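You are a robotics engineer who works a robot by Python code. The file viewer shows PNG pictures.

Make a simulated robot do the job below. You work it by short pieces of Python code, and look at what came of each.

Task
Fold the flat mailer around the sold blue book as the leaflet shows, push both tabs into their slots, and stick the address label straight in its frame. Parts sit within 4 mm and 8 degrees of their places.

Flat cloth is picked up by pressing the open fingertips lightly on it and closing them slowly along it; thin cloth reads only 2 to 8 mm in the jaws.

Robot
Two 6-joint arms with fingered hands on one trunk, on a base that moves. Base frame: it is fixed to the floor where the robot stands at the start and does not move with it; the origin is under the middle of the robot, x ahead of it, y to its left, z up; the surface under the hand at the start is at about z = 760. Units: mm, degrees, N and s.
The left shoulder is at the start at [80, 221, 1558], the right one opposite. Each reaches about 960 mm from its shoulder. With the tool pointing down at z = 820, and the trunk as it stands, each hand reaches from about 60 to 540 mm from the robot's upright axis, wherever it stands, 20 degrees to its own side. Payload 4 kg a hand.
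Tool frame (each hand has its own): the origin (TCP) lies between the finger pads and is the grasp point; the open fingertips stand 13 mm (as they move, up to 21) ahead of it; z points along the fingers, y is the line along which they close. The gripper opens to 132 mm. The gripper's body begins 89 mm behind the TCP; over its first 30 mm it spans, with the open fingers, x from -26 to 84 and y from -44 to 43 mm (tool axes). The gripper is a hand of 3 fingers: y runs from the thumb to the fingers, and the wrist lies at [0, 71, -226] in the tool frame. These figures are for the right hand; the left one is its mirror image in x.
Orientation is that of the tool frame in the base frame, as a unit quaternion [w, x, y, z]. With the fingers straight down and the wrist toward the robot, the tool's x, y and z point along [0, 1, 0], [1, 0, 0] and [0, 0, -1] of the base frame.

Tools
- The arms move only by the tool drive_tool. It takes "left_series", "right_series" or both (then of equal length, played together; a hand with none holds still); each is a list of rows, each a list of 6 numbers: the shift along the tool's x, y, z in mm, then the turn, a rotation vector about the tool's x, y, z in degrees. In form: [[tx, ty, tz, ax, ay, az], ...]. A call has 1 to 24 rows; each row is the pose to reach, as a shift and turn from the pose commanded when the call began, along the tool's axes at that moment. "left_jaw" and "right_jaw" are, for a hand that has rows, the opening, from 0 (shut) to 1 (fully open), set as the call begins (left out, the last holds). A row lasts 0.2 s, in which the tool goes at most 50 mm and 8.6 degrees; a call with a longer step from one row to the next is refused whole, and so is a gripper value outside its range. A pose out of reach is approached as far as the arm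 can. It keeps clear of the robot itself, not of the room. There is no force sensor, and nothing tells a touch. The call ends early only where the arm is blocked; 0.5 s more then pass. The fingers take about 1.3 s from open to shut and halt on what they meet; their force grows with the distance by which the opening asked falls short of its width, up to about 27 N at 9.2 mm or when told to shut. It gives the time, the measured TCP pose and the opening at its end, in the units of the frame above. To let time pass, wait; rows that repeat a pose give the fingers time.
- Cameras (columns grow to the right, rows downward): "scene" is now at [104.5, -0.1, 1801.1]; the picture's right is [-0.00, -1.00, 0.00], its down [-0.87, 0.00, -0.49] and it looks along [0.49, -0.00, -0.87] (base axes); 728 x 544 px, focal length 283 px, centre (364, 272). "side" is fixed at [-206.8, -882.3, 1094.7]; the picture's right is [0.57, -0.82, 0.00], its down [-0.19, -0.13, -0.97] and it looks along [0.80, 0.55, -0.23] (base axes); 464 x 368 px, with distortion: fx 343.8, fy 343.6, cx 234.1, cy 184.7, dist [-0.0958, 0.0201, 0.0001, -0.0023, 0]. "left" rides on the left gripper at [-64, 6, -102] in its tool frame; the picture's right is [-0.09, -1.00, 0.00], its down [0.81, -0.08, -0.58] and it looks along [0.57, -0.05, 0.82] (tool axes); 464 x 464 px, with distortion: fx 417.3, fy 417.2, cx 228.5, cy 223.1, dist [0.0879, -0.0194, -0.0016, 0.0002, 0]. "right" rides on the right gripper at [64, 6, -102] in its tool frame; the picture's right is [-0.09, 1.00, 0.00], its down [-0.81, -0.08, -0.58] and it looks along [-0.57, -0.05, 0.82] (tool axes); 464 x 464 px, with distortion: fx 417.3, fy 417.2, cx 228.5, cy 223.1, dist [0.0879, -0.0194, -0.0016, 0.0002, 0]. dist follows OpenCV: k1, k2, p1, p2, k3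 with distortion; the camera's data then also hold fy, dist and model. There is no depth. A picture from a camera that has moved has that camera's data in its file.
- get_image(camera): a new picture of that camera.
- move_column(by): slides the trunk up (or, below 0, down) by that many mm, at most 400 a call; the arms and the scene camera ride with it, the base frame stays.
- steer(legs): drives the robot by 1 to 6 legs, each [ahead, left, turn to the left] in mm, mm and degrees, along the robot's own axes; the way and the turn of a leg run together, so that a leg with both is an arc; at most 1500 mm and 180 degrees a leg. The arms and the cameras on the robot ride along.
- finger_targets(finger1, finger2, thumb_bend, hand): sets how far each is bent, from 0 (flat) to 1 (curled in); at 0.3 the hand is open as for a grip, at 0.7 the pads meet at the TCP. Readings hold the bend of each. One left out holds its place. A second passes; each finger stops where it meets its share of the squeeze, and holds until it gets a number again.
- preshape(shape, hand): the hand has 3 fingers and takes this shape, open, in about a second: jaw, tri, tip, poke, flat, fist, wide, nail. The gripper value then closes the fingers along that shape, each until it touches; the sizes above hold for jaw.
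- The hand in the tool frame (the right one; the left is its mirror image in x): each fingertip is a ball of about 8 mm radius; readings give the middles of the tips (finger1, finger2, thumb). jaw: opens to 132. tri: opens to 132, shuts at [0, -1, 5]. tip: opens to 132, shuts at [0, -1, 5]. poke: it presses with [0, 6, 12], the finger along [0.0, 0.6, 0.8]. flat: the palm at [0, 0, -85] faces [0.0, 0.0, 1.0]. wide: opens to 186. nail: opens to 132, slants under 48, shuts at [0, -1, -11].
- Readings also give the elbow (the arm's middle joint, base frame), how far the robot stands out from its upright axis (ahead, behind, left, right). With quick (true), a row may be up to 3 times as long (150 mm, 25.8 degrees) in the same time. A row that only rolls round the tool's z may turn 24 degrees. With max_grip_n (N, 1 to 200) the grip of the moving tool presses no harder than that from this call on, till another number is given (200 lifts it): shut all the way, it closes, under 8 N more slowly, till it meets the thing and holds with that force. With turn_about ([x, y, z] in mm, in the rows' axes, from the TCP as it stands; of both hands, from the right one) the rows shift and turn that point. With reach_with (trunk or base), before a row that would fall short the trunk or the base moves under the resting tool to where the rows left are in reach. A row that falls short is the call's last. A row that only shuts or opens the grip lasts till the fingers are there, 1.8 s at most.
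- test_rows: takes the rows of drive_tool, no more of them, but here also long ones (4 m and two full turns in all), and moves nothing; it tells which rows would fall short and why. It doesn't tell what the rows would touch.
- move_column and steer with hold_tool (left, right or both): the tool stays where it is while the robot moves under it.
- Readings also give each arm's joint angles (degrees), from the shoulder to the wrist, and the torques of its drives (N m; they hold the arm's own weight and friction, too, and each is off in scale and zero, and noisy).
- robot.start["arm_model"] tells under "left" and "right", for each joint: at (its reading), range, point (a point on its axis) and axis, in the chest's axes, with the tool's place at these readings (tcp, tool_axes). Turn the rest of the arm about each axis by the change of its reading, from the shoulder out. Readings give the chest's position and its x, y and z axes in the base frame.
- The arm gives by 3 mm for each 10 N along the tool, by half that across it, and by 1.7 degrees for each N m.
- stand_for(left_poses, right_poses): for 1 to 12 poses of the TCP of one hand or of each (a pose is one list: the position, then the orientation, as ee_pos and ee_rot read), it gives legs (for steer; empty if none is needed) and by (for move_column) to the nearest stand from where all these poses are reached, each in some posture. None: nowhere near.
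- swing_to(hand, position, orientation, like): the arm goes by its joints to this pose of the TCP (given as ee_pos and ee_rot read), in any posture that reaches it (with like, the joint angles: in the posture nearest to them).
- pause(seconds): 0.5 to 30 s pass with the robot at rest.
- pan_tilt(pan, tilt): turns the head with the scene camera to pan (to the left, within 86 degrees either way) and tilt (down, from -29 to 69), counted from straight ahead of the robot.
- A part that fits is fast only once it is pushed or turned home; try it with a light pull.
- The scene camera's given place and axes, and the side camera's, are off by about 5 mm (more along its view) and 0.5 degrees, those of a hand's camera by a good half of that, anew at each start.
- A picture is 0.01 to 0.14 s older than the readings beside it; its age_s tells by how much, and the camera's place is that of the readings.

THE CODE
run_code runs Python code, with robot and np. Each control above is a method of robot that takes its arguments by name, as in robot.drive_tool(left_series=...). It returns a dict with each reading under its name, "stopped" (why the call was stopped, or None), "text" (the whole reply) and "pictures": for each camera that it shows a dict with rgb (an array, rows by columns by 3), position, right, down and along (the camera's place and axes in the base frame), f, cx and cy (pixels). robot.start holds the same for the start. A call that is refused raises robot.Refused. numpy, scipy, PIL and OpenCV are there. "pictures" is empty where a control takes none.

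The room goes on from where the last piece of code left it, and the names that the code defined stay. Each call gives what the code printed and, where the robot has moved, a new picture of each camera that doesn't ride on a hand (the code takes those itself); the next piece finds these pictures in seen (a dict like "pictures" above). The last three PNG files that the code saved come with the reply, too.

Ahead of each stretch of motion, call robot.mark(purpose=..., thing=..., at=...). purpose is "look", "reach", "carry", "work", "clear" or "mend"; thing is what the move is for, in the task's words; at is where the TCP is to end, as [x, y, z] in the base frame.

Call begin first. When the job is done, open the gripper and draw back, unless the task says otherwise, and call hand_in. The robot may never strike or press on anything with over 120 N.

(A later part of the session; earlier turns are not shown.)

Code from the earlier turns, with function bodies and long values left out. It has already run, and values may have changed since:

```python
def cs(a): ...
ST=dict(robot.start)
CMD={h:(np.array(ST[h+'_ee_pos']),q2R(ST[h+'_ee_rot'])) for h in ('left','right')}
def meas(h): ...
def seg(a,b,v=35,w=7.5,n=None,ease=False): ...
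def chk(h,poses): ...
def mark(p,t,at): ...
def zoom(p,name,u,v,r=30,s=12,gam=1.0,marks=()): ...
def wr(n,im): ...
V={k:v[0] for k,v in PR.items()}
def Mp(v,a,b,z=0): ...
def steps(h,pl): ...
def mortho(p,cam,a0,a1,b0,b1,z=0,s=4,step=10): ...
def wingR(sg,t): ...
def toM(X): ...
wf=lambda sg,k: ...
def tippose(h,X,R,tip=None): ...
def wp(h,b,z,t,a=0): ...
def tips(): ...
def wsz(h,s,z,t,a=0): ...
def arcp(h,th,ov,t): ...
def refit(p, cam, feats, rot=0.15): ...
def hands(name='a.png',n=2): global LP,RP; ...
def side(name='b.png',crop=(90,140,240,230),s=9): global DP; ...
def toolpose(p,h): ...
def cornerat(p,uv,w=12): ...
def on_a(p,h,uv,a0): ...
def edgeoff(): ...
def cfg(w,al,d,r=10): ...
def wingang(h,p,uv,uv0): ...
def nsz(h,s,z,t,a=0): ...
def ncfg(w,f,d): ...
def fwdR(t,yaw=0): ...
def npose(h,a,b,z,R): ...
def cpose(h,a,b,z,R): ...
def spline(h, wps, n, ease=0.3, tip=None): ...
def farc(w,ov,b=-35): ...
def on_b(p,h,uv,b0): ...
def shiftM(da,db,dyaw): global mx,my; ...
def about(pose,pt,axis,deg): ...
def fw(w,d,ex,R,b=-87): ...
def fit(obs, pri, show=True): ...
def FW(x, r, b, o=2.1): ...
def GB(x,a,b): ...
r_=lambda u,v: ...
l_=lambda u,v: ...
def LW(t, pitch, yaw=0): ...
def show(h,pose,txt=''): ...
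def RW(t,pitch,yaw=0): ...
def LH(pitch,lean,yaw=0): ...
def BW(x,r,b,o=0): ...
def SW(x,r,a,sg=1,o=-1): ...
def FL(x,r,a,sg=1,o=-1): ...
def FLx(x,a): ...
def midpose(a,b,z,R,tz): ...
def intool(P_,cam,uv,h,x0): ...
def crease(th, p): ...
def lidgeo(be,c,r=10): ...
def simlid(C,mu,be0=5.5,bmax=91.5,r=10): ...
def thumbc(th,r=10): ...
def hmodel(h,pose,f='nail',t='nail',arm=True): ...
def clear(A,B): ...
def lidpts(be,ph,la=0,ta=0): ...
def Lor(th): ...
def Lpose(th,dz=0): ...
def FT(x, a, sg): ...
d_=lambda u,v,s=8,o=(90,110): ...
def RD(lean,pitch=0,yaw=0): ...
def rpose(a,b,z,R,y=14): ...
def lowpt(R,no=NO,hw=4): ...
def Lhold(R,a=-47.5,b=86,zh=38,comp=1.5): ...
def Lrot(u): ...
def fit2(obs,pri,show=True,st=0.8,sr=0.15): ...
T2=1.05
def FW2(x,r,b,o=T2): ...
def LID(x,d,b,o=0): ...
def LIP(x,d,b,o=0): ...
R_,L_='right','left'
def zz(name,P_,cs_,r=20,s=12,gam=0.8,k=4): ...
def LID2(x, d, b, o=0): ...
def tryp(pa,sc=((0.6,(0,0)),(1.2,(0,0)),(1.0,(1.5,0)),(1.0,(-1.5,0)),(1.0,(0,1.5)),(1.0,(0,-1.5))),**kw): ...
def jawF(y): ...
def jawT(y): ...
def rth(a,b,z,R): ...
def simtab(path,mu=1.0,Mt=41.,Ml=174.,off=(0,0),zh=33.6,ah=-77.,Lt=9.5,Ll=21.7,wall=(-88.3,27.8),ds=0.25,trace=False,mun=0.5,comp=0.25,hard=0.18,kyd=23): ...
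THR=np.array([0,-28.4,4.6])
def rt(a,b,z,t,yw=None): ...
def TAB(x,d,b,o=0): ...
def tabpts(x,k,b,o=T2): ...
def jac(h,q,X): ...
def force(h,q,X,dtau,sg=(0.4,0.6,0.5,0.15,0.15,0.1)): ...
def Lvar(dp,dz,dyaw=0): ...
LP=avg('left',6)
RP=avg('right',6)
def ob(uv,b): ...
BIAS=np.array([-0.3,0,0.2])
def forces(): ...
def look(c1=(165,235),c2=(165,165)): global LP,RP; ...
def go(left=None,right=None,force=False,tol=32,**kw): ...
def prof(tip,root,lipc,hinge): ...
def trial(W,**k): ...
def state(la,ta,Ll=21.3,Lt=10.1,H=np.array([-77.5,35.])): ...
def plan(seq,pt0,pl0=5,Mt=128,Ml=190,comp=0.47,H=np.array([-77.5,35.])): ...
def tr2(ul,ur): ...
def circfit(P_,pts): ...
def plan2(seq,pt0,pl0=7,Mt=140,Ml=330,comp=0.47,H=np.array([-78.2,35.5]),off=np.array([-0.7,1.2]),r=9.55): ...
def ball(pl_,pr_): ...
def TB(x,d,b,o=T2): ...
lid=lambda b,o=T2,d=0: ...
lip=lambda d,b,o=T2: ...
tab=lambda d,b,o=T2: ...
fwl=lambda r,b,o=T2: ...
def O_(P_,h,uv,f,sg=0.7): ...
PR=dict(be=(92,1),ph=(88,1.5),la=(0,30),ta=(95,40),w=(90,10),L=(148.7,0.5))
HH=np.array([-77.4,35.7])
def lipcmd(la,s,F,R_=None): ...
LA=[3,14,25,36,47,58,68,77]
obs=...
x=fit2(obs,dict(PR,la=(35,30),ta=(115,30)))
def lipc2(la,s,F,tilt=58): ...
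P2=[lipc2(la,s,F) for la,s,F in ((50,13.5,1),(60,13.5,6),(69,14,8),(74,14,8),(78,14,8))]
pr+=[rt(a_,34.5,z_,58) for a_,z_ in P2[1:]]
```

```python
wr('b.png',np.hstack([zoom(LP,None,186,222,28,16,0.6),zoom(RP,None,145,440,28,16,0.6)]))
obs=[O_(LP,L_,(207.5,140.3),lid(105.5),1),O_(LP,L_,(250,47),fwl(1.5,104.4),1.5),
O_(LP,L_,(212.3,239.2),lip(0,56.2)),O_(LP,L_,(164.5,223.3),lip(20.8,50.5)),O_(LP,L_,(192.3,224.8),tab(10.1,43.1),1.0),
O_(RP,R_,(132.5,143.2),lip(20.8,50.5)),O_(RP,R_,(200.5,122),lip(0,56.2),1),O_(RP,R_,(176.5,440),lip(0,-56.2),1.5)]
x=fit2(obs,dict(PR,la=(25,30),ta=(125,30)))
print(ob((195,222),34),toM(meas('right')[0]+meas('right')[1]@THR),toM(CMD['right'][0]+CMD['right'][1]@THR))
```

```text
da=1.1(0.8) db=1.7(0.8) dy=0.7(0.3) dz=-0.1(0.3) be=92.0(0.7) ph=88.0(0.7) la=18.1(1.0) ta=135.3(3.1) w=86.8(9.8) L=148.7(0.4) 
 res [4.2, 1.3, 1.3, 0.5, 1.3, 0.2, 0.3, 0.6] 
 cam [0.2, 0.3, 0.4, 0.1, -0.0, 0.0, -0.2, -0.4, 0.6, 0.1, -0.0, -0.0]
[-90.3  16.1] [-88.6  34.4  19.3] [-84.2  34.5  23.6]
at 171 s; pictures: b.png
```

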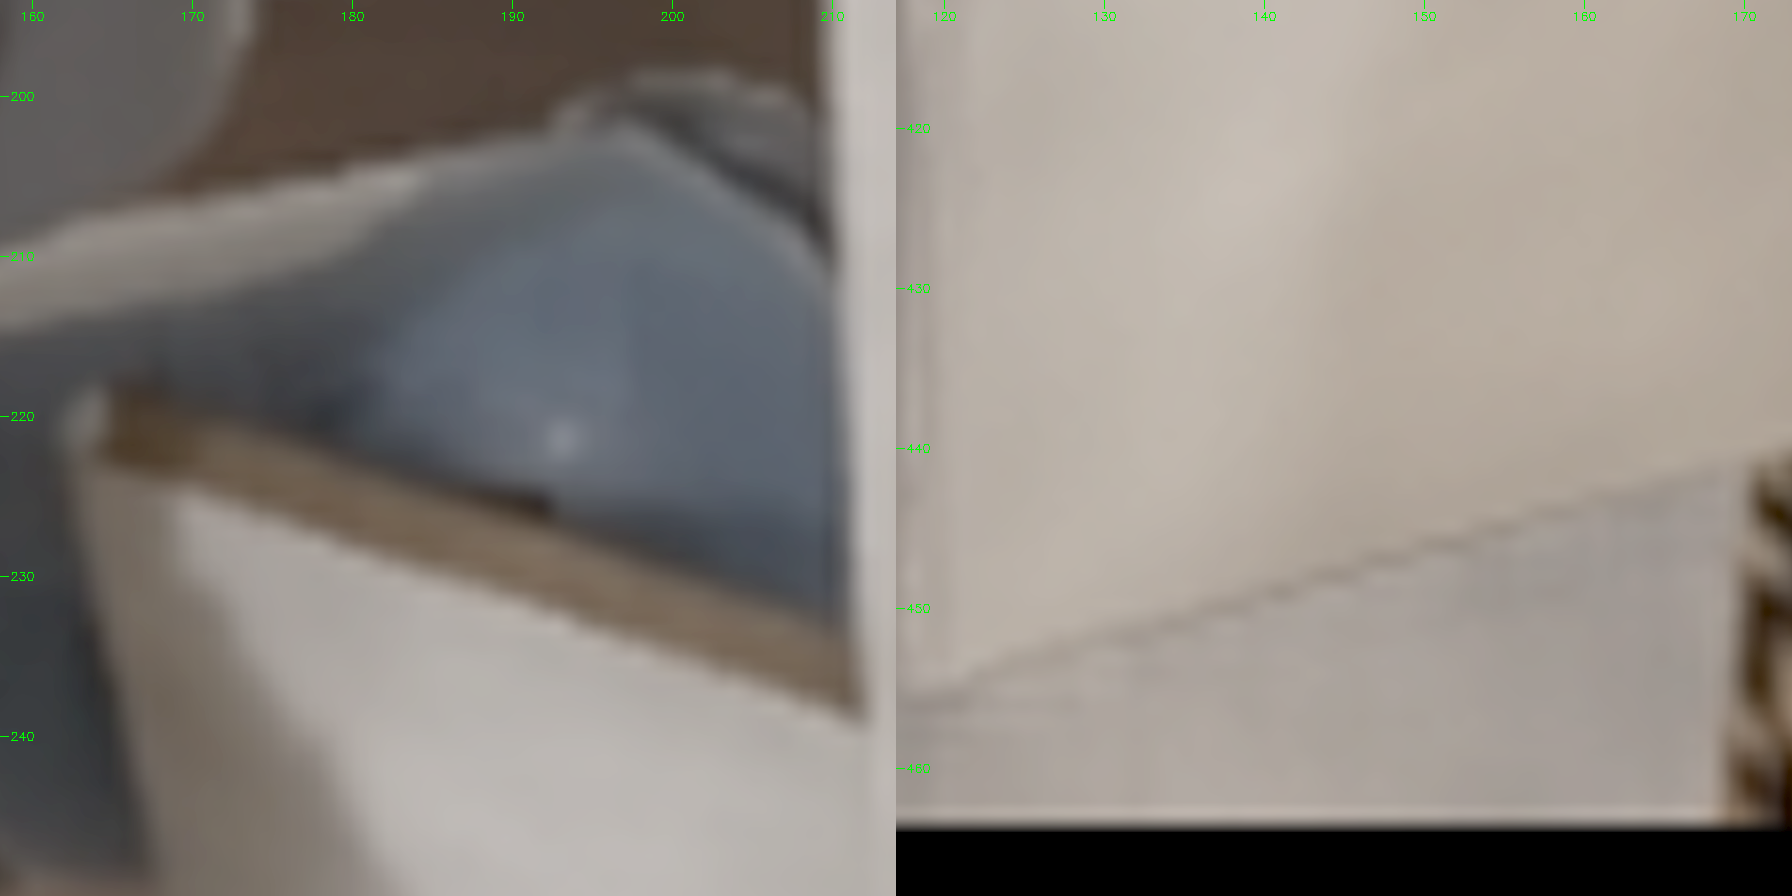

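```python
shiftM(0.9,1.0,0.6)
pr=spline('right',[rt(-96,34,14,58),rt(-105,34,15.5,58),rt(-109.5,34,26,58),rt(-106,34,36,58),rt(-97.5,34,38,58)],9,tip=THR);print(steps('right',pr))
mark('mend','lip of the mailer (tabs into their slots)',pr[-1][0])
go(right=pr)
look((185,225),(150,160));tips();forces()
```

```text
(np.float64(7.299234318717083), np.float64(0.23441461122613))
left tips in mailer frame (z over board) [[-79.9, 90.8, 27.6], [-169.4, 80.4, 64.3], [-45.8, 85.5, 47.6]]
right tips in mailer frame (z over board) [[-79.8, 56.8, 82.4], [-70.6, 33.5, 82.7], [-105.9, 34.8, 31.3]]
force on the hand (a,b,z) [-10.5   1.1  -0.6] resid [ 0.3 -2.   0.1  0.1  0.3  0. ]
force on the hand (a,b,z) [ 7.3 -1.2 35. ] resid [-0.4  1.2 -0.2 -0.1 -0.2  0.1]
at 173 s; pictures: scene, side, a.png, b.png
```

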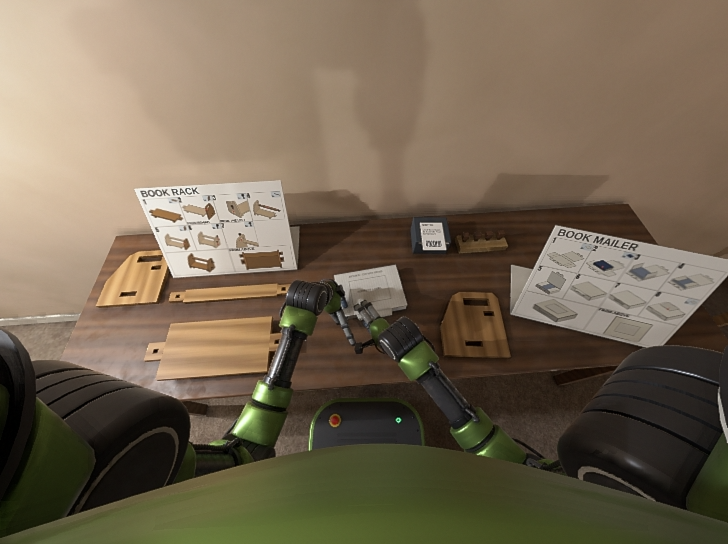

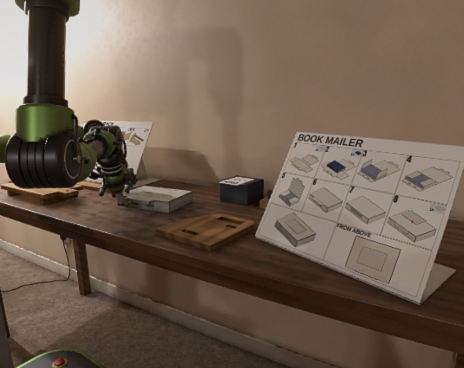

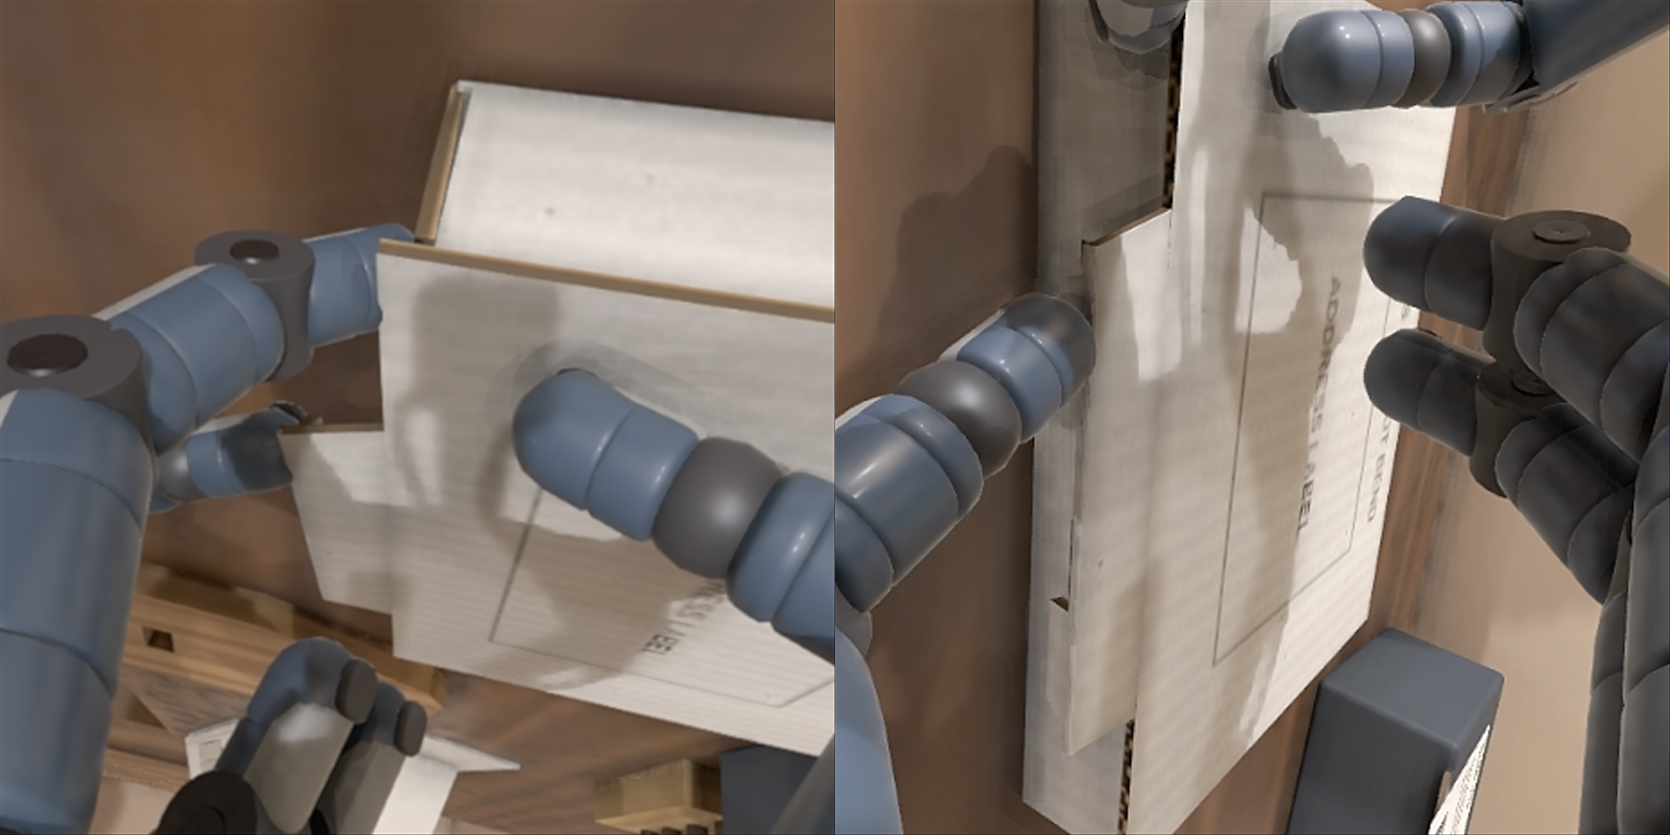

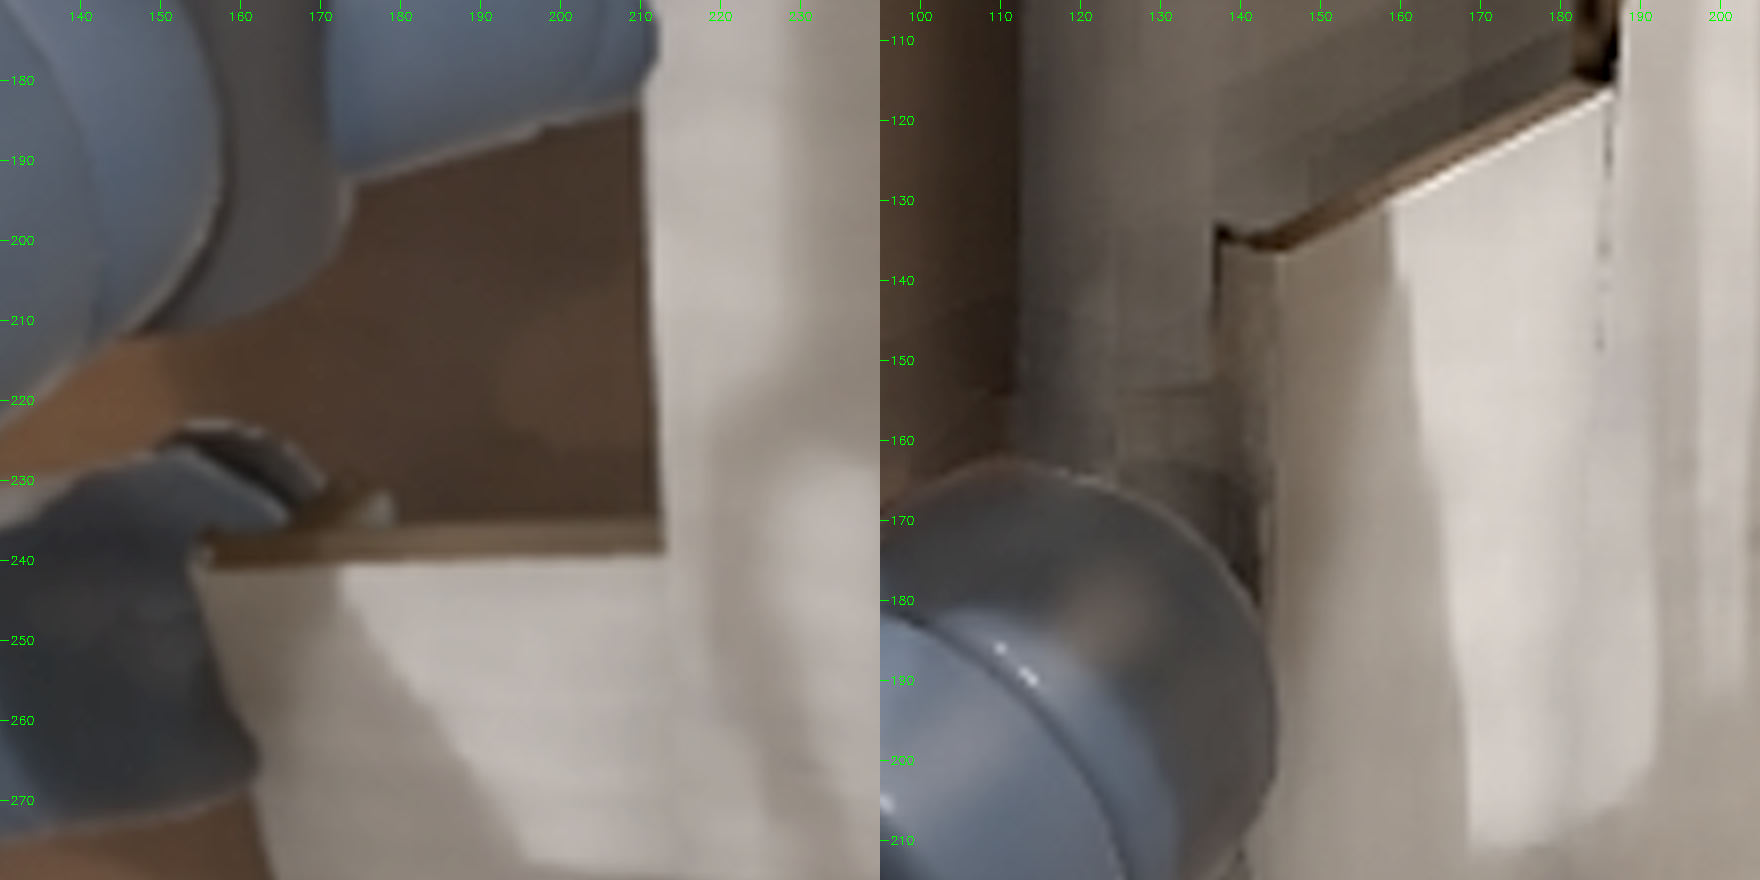

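```python
def thr(w): return np.array([0,-(w/2+8.4),4.4])
def rt2(a,b,z,t,yw,w): R=fwdR(t,yw);return (Mp(V,a-BIAS[0],b,z-BIAS[2])-R@thr(w),R)
ML=hmodel('left',meas('left'),jawF(99),'nail')+[s for s in hmodel('left',meas('left'),jawF(8),'nail',False) if s[0].startswith('f-12')]
cand=[(-112,28,31,58,25,35),(-112,5,23,60,42,25),(-107,-14,18.5,60,53,20),(-84.5,12,18.5,60,53,20),(-84,18,26.2,60,53,6),(-98,20,26.2,60,53,6)]
for c_ in cand:
    ps=rt2(*c_);w_=c_[5];M_=hmodel('right',ps,jawF(w_/2+8),jawT(w_/2+8.4))
    print(c_,clear(M_,ML),'low',min((round(toM(c)[2]-r),n) for n,c,r in M_ if n!='t.2'),'fingers',toM(np.array([ps[0]+ps[1]@np.array([x0,w_/2+8,5.]) for x0 in (12,-12)])).round(1).tolist(),'j2',toM(ps[0]+ps[1]@np.array([0,*jawT(w_/2+8.4)[1]])))
chk('right',[rt2(*c_) for c_ in cand])
```

```text
(-112, 28, 31, 58, 25, 35) (33, 'f+12.1', 'f+12.0') low (22, 't.1') fingers [[-91.6, 50.6, 74.1], [-81.5, 28.9, 74.1]] j2 [-160.6    5.2   35.5]
(-112, 5, 23, 60, 42, 25) (52, 'f+12.2', 'f-12.1') low (11, 't.0') fingers [[-104.0, 28.1, 58.4], [-87.9, 10.3, 58.4]] j2 [-152.6  -31.8   22.3]
(-107, -14, 18.5, 60, 53, 20) (70, 'f+12.2', 'f-12.2') low (5, 't.0') fingers [[-105.0, 8.2, 49.5], [-85.9, -6.3, 49.5]] j2 [-140.1  -58.3   16.1]
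(-84.5, 12, 18.5, 60, 53, 20) (43, 'f+12.2', 'f-12.2') low (5, 't.0') fingers [[-82.5, 34.2, 49.5], [-63.4, 19.7, 49.5]] j2 [-117.6  -32.3   16.1]
(-84, 18, 26.2, 60, 53, 6) (42, 'f+12.2', 'f-12.2') low (9, 't.0') fingers [[-86.2, 34.6, 45.1], [-67.1, 20.1, 45.1]] j2 [-117.6  -26.9   20.1]
(-98, 20, 26.2, 60, 53, 6) (42, 'f+12.2', 'f-12.2') low (9, 't.0') fingers [[-100.2, 36.6, 45.1], [-81.1, 22.1, 45.1]] j2 [-131.6  -24.9   20.1]
right 6 rows; end q [-15.4 -18.4 110.6  15.2 -79.4 -49.8] bad []
at 173 s; pictures: none, as the robot has not moved
```

```python
pr=spline('right',[rt2(-110,32,33,58,22,38),rt2(-113,10,24,60,38,26),rt2(-107,-13,18.5,60,53,20)],8,tip=thr(26));print(steps('right',pr))
mark('mend','tabs of the mailer (square the over-bent tabs)',pr[-1][0])
go(right=pr,right_jaw=20/186)
look((180,225),(180,160));tips();forces();print(ST['right_grip_width'])
```

```text
(np.float64(14.227390693016025), np.float64(4.947988697067527))
left tips in mailer frame (z over board) [[-79.4, 90.7, 27.4], [-168.8, 80.0, 64.2], [-45.3, 85.5, 47.3]]
right tips in mailer frame (z over board) [[-105.2, 10.4, 48.0], [-85.8, -4.0, 48.4], [-107.5, -12.3, 16.1]]
force on the hand (a,b,z) [ 0.9 -1.1 -0.3] resid [ 0.3 -2.1  0.1  0.2  0.2  0.1]
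force on the hand (a,b,z) [ 5.  -0.6 36.6] resid [-0.5  1.6 -0.3 -0.1 -0.2 -0.1]
20.3
at 175 s; pictures: scene, side, a.png, b.png
```

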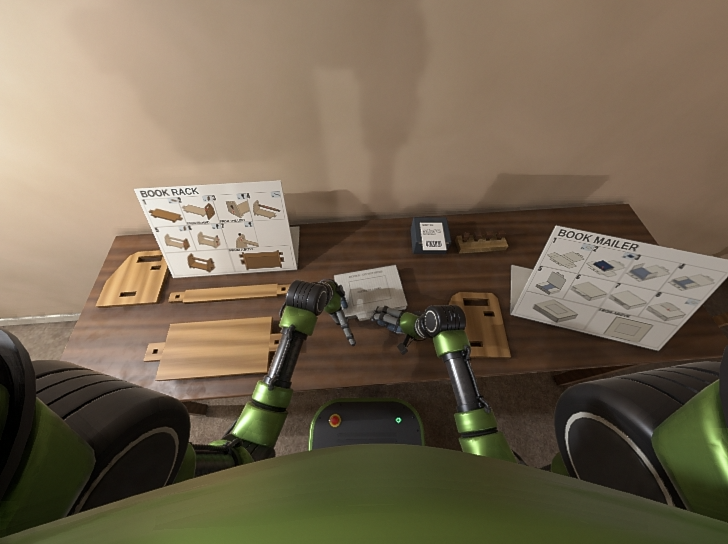

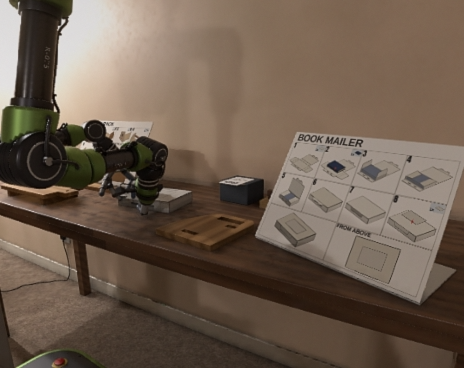

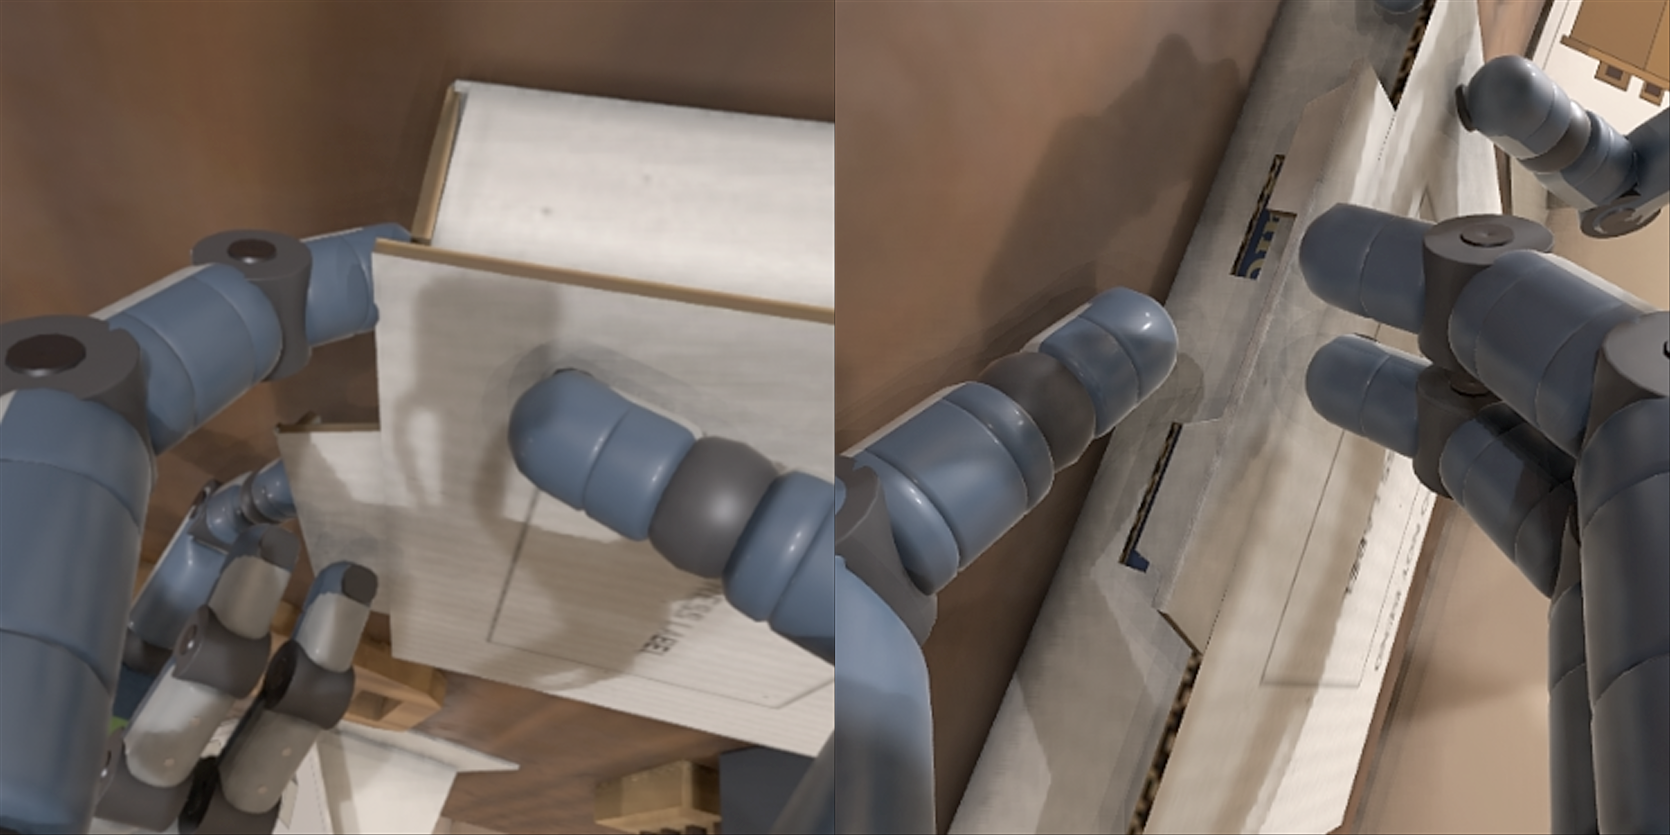

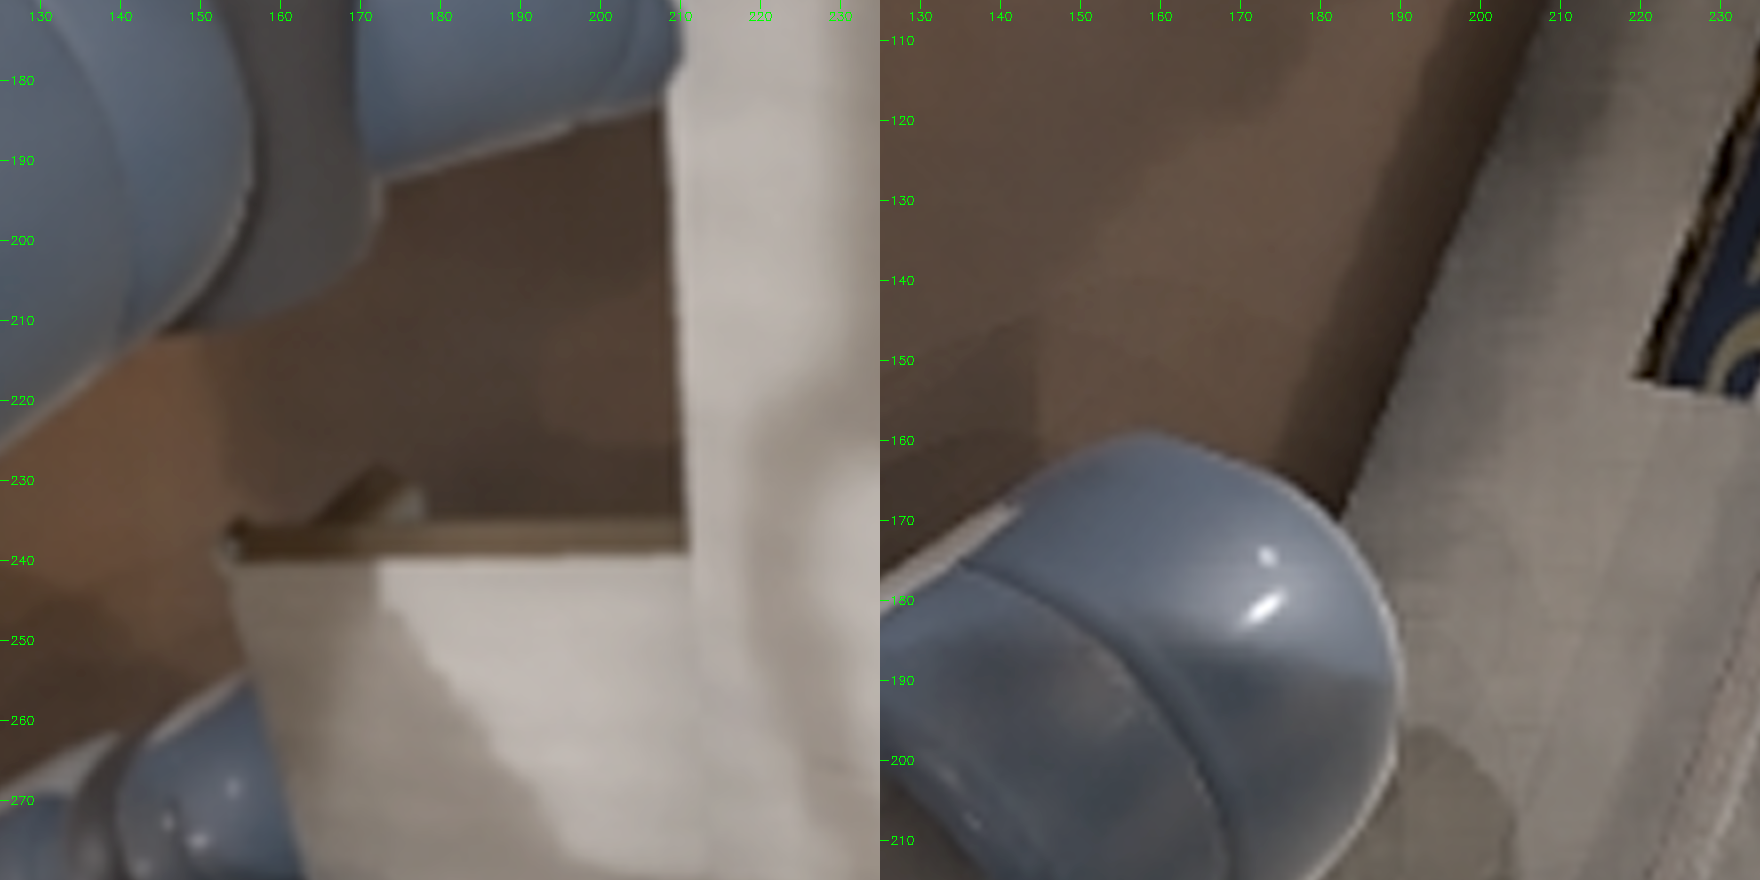

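```python
zz('a.png',RP,[(226,152),(248,88),(248,118),(262,60),(298,38),(310,60),(190,236),(163,314)],r=14,s=16,gam=0.7)
zz('b.png',RP,[(183,338),(200,360),(213,232),(168,305),(180,330),(178,400),(150,235),(325,10)],r=14,s=16,gam=0.7)
```

```text
at 175 s; pictures: a.png, b.png
```

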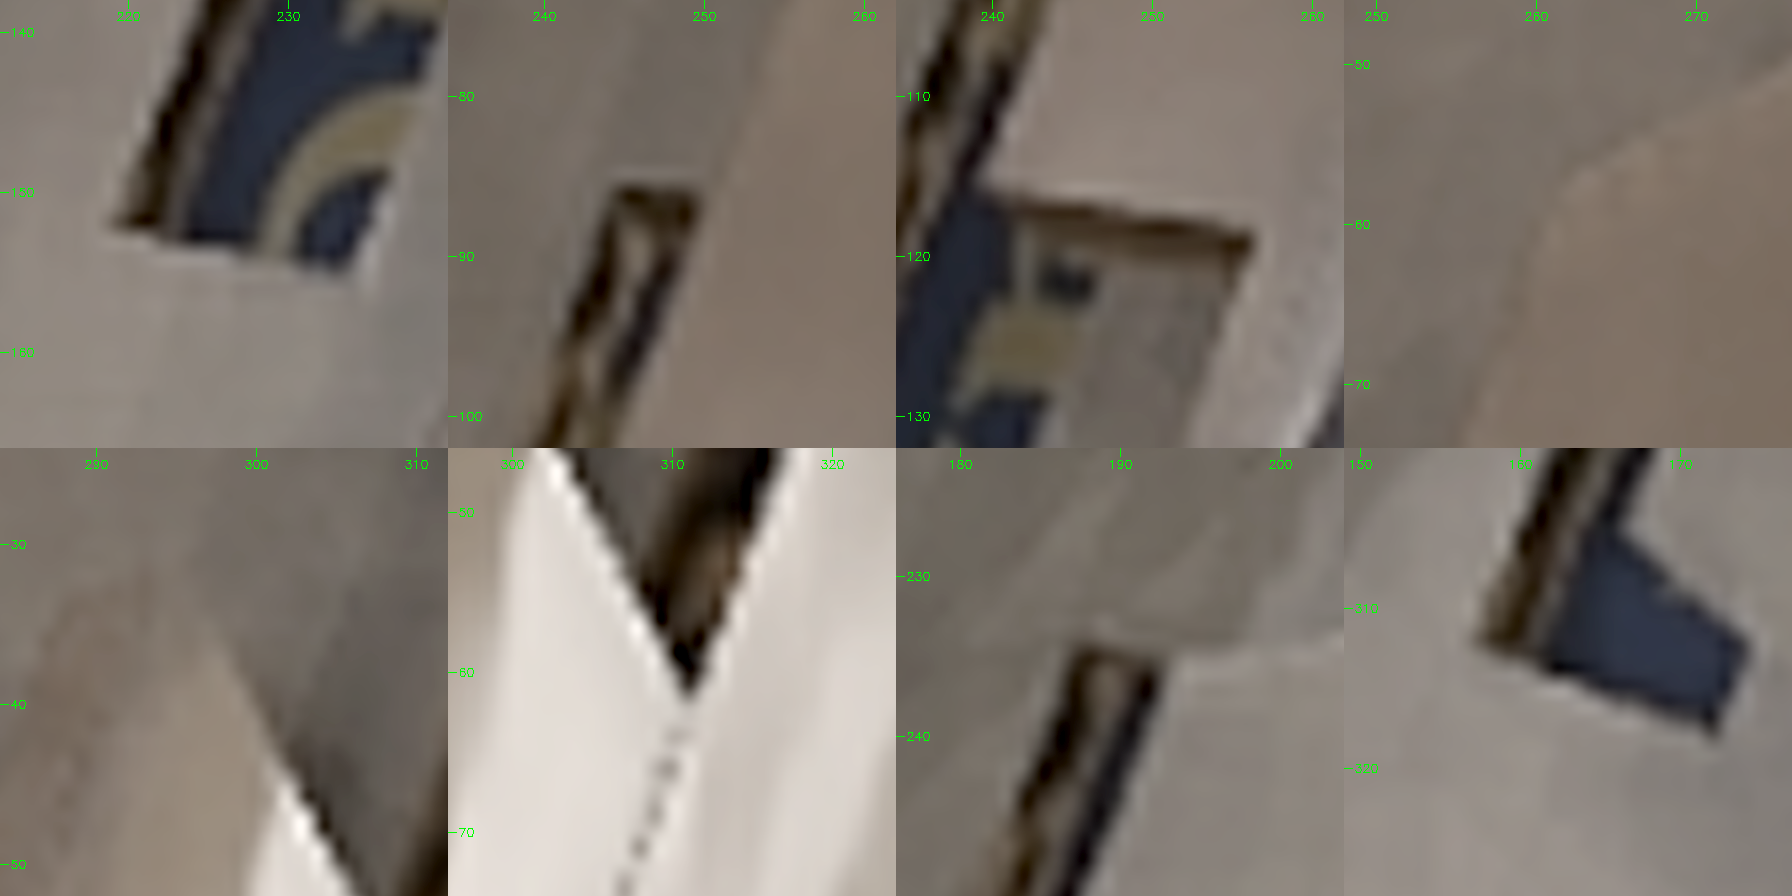

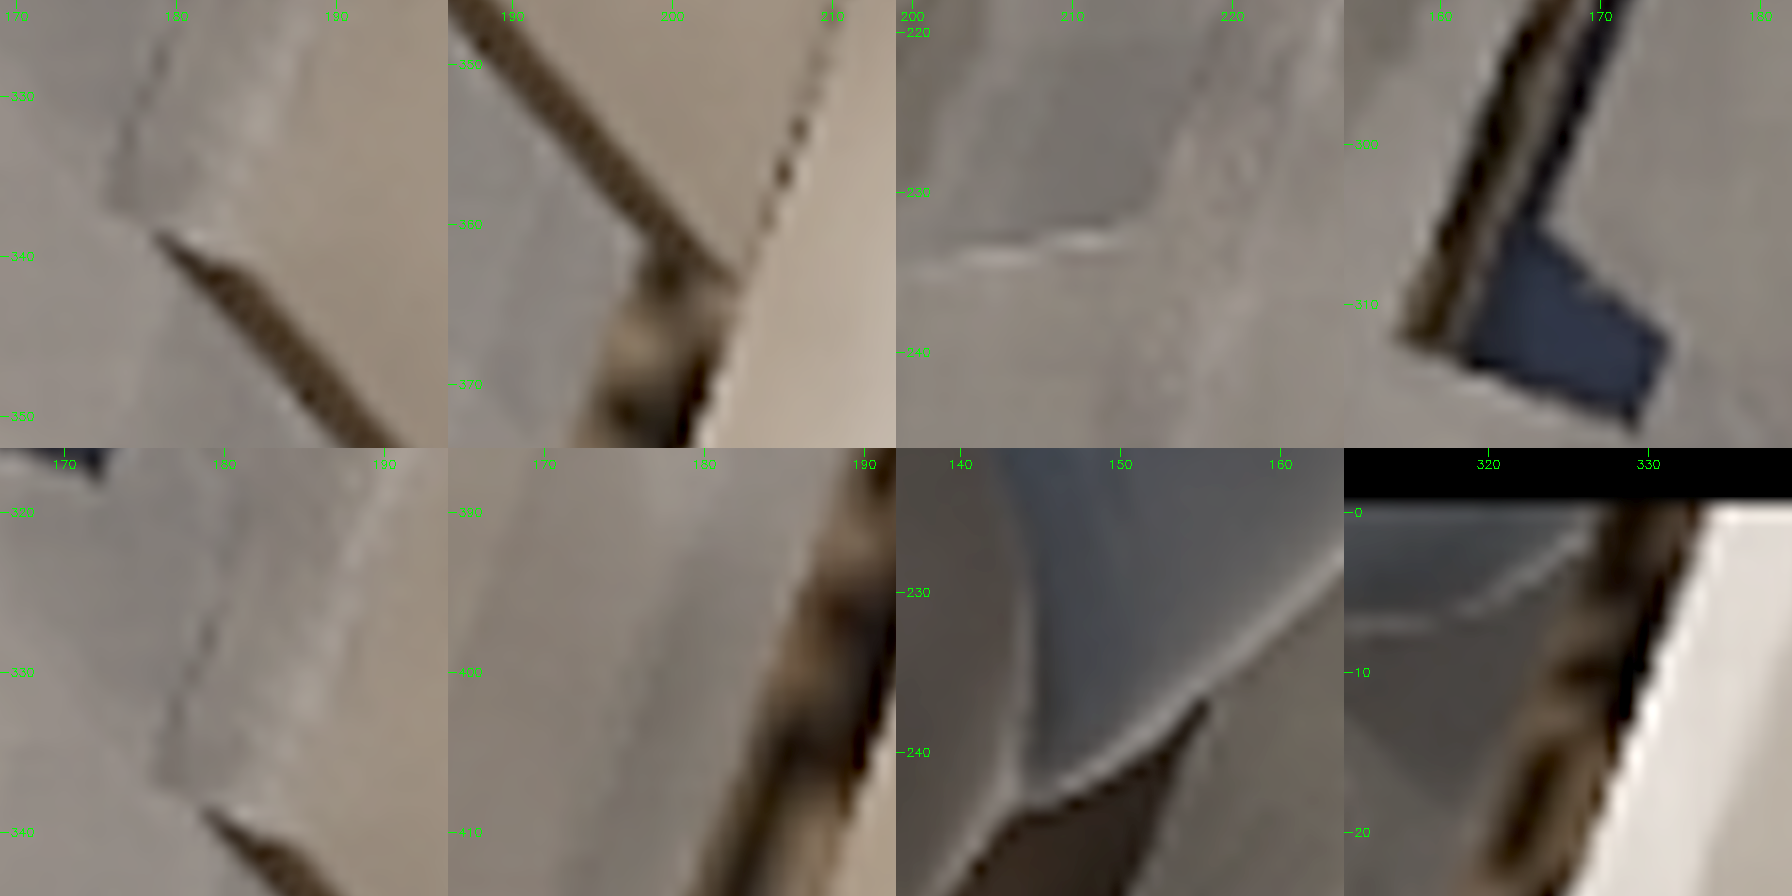

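```python
sl=lambda k,b:(lambda x:FW2(x,x[k],b*(x['sb1'] if abs(b)>1.5 else x['sb0'])/abs(b),T2))
obs=[O_(LP,L_,(206.2,139.8),lid(105.5),1.2),O_(LP,L_,(249,47),fwl(1.5,104.4),1.5),O_(LP,L_,(226.6,131),fwl(34.3,104.4),1),O_(LP,L_,(237.8,132.3),fwl(34.3,104.4,-T2),1),
O_(LP,L_,(211,239.2),lip(0,56.2)),O_(LP,L_,(154.7,240.3),lip(20.8,50.5)),O_(LP,L_,(172.5,228),tab(10.1,43.1),0.8),O_(LP,L_,(216.5,364.3),lid(-105.5)),
O_(RP,R_,(218.7,152.2),sl('r0',1)),O_(RP,R_,(233.7,155.2),sl('r1',1)),O_(RP,R_,(244.3,85.3),sl('r0',2)),O_(RP,R_,(187,234),sl('r0',-1)),O_(RP,R_,(157,312.3),sl('r0',-2)),O_(RP,R_,(172.3,317.8),sl('r1',-2)),
O_(RP,R_,(239.3,116),tab(10.1,20.7)),O_(RP,R_,(256.5,118.3),tab(1.3,18.7)),O_(RP,R_,(262,57.3),tab(10.1,43.1),1.2),O_(RP,R_,(193,235.3),tab(10.1,-20.7)),O_(RP,R_,(166,305.3),tab(10.1,-43.1)),
O_(RP,R_,(311,61.5),lip(0,56.2)),O_(RP,R_,(204.2,363.5),lip(0,-56.2)),O_(RP,R_,(184.7,341),lip(20.8,-50.5),1),O_(RP,R_,[(155.7,237),(150.5,249),(182.5,170),(207,106)],lambda x:[(-73.5,-30,-1),(-73.5,60,-1)],2.0)]
x=fit2(obs,dict(PR,la=(0,30),ta=(115,30),r0=(12.4,3),r1=(18.6,3),sb0=(17.2,2),sb1=(46.8,2),Hb=(37,0.5)))
print('hinge',np.round(LID(x,x['L'],0),1),'slot z',np.round(FW2(x,x['r0'],0),1),np.round(FW2(x,x['r1'],0),1))
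y=dict(x,la=72);print('tip at the wall',np.round(TB(y,10.1,0,T2),1),np.round(TB(y,10.1,0,-T2),1))
print('thumb by readings',toM(meas('right')[0]+meas('right')[1]@thr(20)))
oR,dR,sR=circfit((RP,'right'),[(166,160.7),(176,164.5),(183,171),(188,180),(190.3,190),(189,200),(184,210)]);X=oR+dR*9.1/sR;print('ball',toM(X),intool(X,'right') if False else meas('right')[1].T@(X-meas('right')[0]))
```

```text
da=-1.3(0.8) db=-0.5(0.7) dy=-0.5(0.2) dz=-0.2(0.3) be=92.0(0.6) ph=88.0(0.7) la=-3.3(0.7) ta=115.0(1.2) w=91.2(0.7) L=148.7(0.4) r0=12.5(0.3) r1=19.2(0.4) sb0=17.1(0.2) sb1=47.0(0.2) Hb=37.0(0.5) 
 res [3.1, 1.6, 1.6, 1.3, 0.8, 0.6, 0.5, 0.7, 0.1, 0.4, 0.3, 0.4, 0.6, 0.3, 0.5, 1.0, 0.4, 1.2, 0.5, 0.6, 1.1, 1.4, 0.5] 
 cam [0.6, 0.6, -0.1, 0.1, -0.1, 0.0, -0.6, -0.6, 1.8, -0.0, -0.1, -0.2]
hinge [-77.5   0.   36.1] slot z [-73.3   0.   11.5] [-73.1   0.   18.2]
tip at the wall [-73.8   0.   16.5] [-74.    0.   18.6]
thumb by readings [-106.7  -11.6   16.9]
ball [-107.8  -12.3   15.9] [  0.5 -19.8   3.8]
at 175 s; pictures: none, as the robot has not moved
```

```python
nest=rt2(-83.2,18.3,27.6,60,53,6)
mark('mend','tabs of the mailer (square the over-bent tabs)',nest[0])
go(right=seg(CMD['right'],nest,n=5,ease=True))
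end=rt2(-94.5,20.5,27.9,60,53,6)
go(right=[nest]+seg(nest,end,n=4),right_jaw=6/186)
look((180,225),(220,140));tips();forces();print(ST['right_grip_width'])
```

```text
left tips in mailer frame (z over board) [[-78.8, 89.9, 26.0], [-168.8, 80.0, 64.3], [-47.5, 85.6, 47.8]]
right tips in mailer frame (z over board) [[-95.5, 36.0, 46.3], [-75.5, 21.9, 45.6], [-93.7, 17.4, 25.8]]
force on the hand (a,b,z) [ 2.6 -2.1 -1.8] resid [ 0.  -2.3  0.2  0.1  0.3  0.1]
force on the hand (a,b,z) [ 5.2 -2.  34.5] resid [-0.2  1.  -0.2 -0.1 -0.2  0.1]
6.1
at 179 s; pictures: scene, side, a.png, b.png
```

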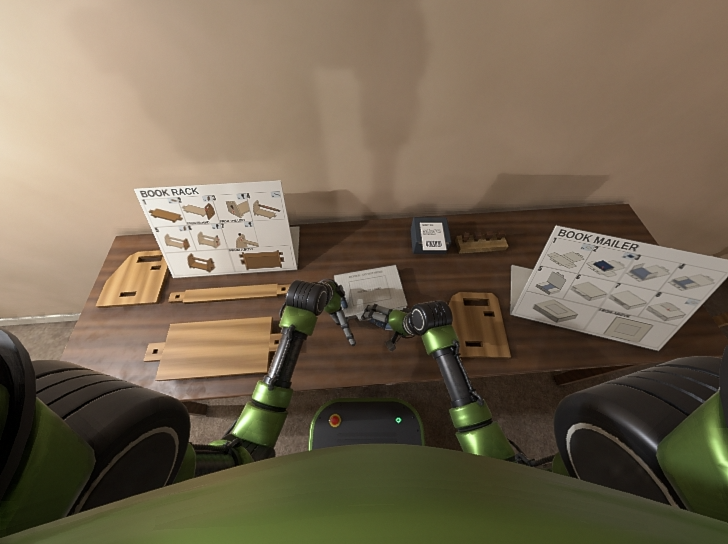

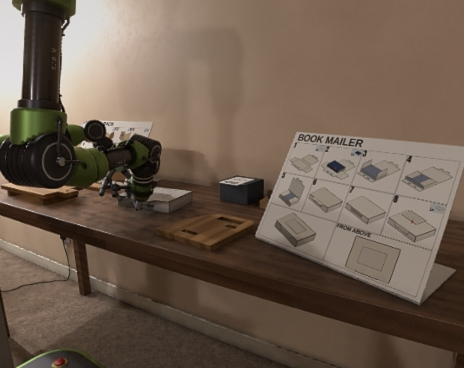

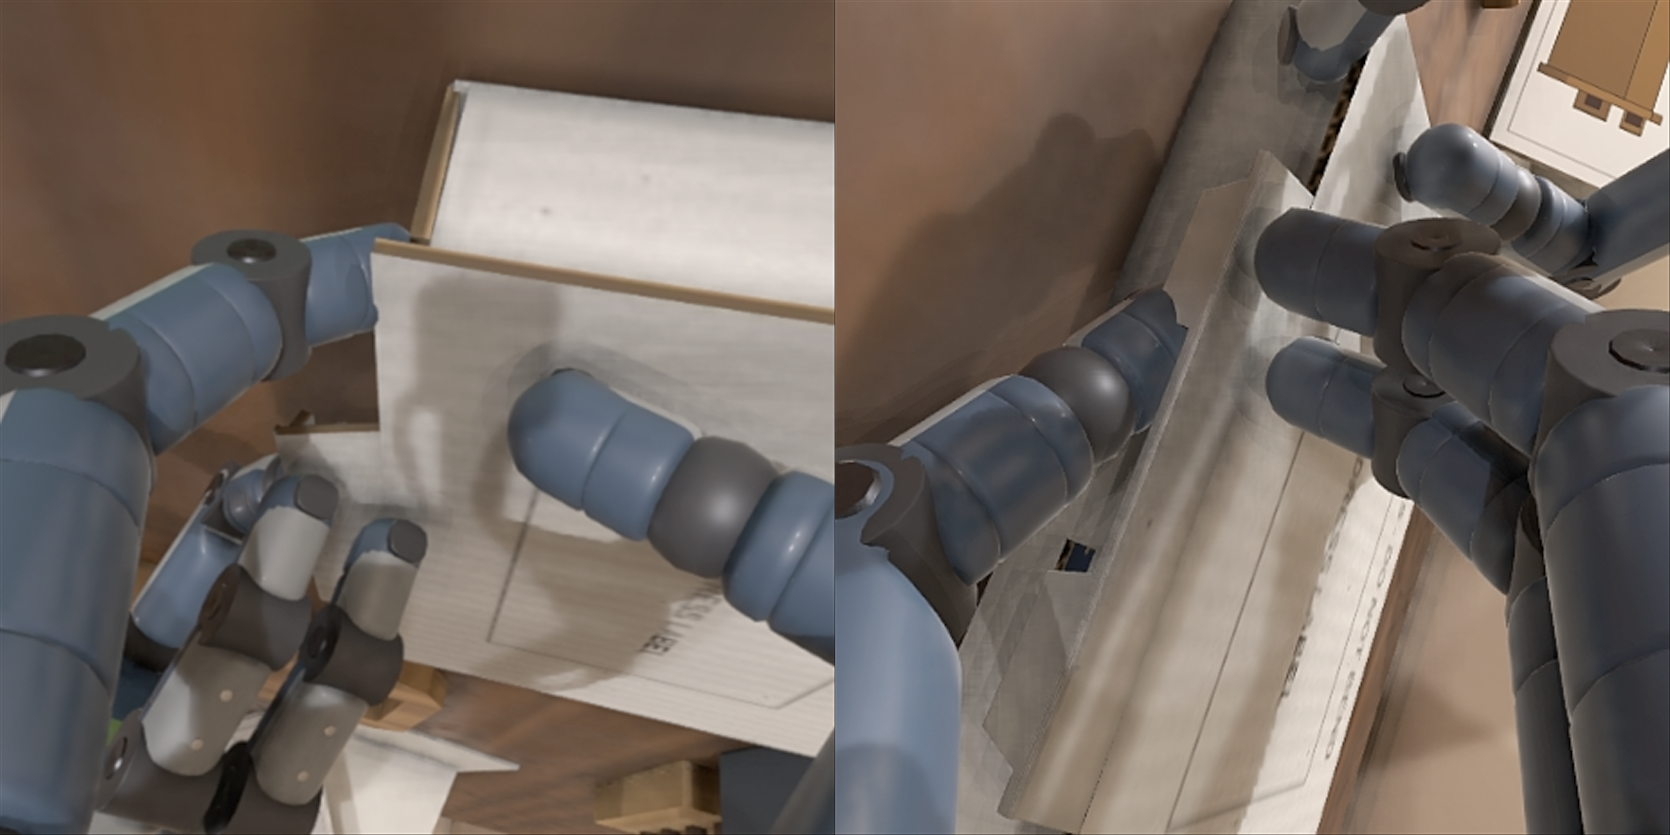

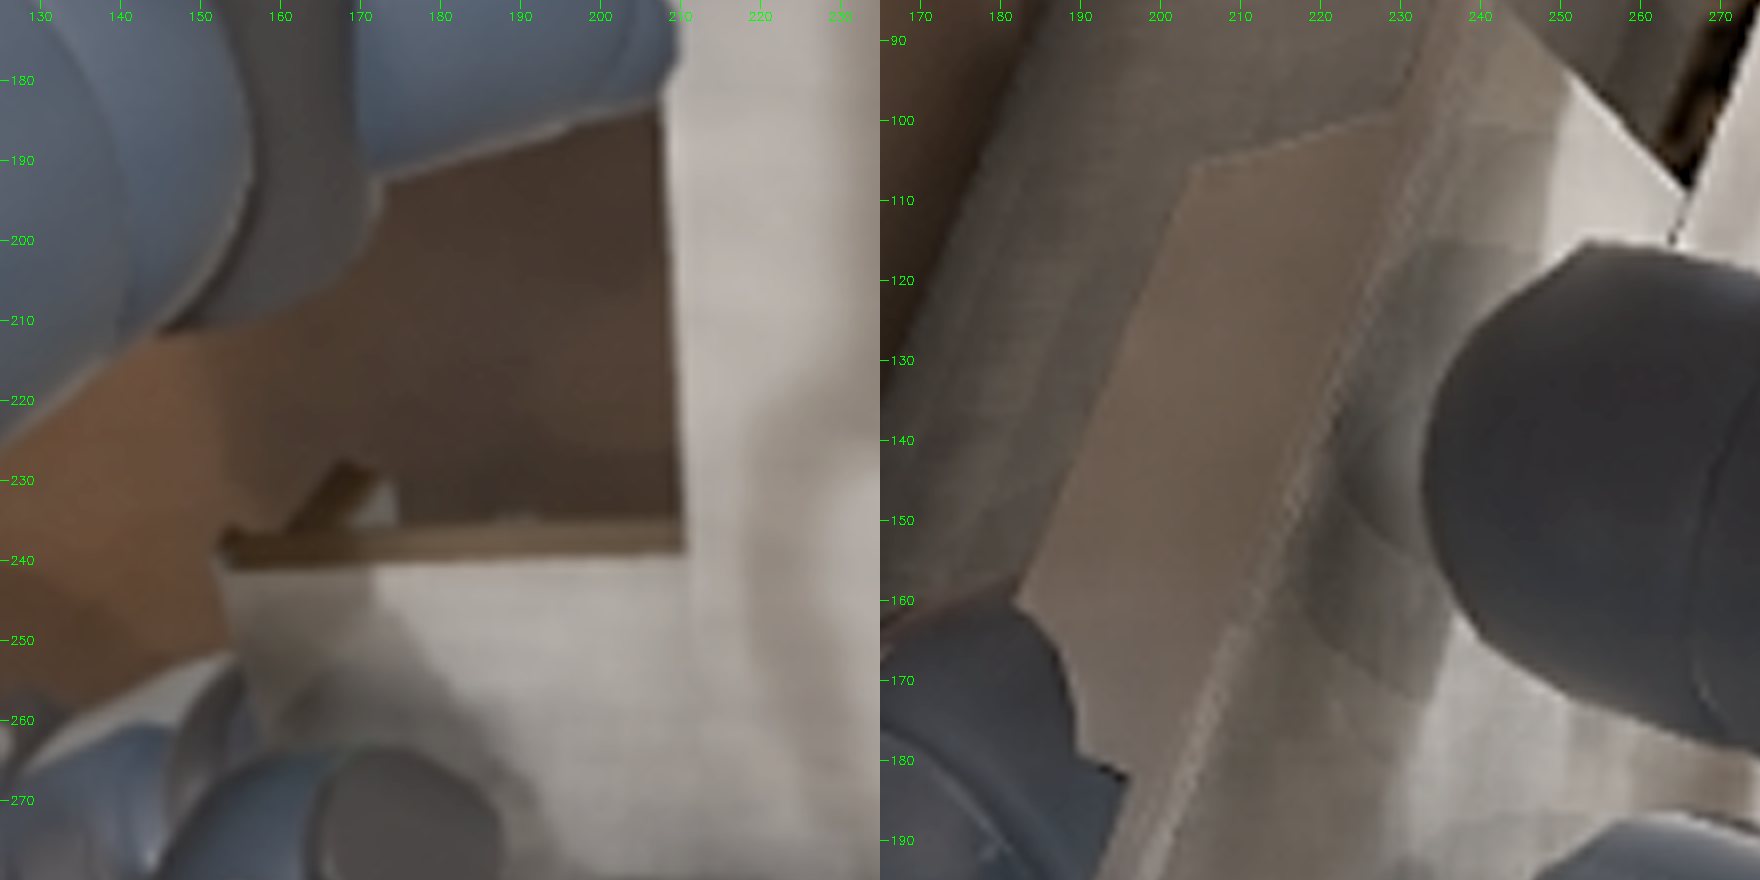

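```python
pr=[rt2(-89,20,27.8,60,53,6),rt2(-84.5,21,27.7,60,53,6),rt2(-83,25,27.7,60,53,6)]
pr+=seg(pr[-1],rt2(-94.5,27.5,27.9,60,53,6),n=4)
mark('mend','tabs of the mailer (square the over-bent tabs)',pr[-1][0])
go(right=pr)
look((180,225),(210,150));tips();forces();print(ST['right_grip_width'])
```

```text
left tips in mailer frame (z over board) [[-79.7, 89.7, 26.5], [-168.9, 80.1, 64.3], [-47.6, 85.6, 47.8]]
right tips in mailer frame (z over board) [[-94.7, 44.3, 46.0], [-75.2, 30.2, 44.9], [-92.1, 26.3, 25.1]]
force on the hand (a,b,z) [ 3.9 -0.9 -3.7] resid [ 0.2 -2.4  0.   0.2  0.3  0.1]
force on the hand (a,b,z) [ 3.9  0.  37.9] resid [-0.6  1.6 -0.3 -0.2 -0.2  0. ]
4.8
at 181 s; pictures: scene, side, a.png, b.png
```

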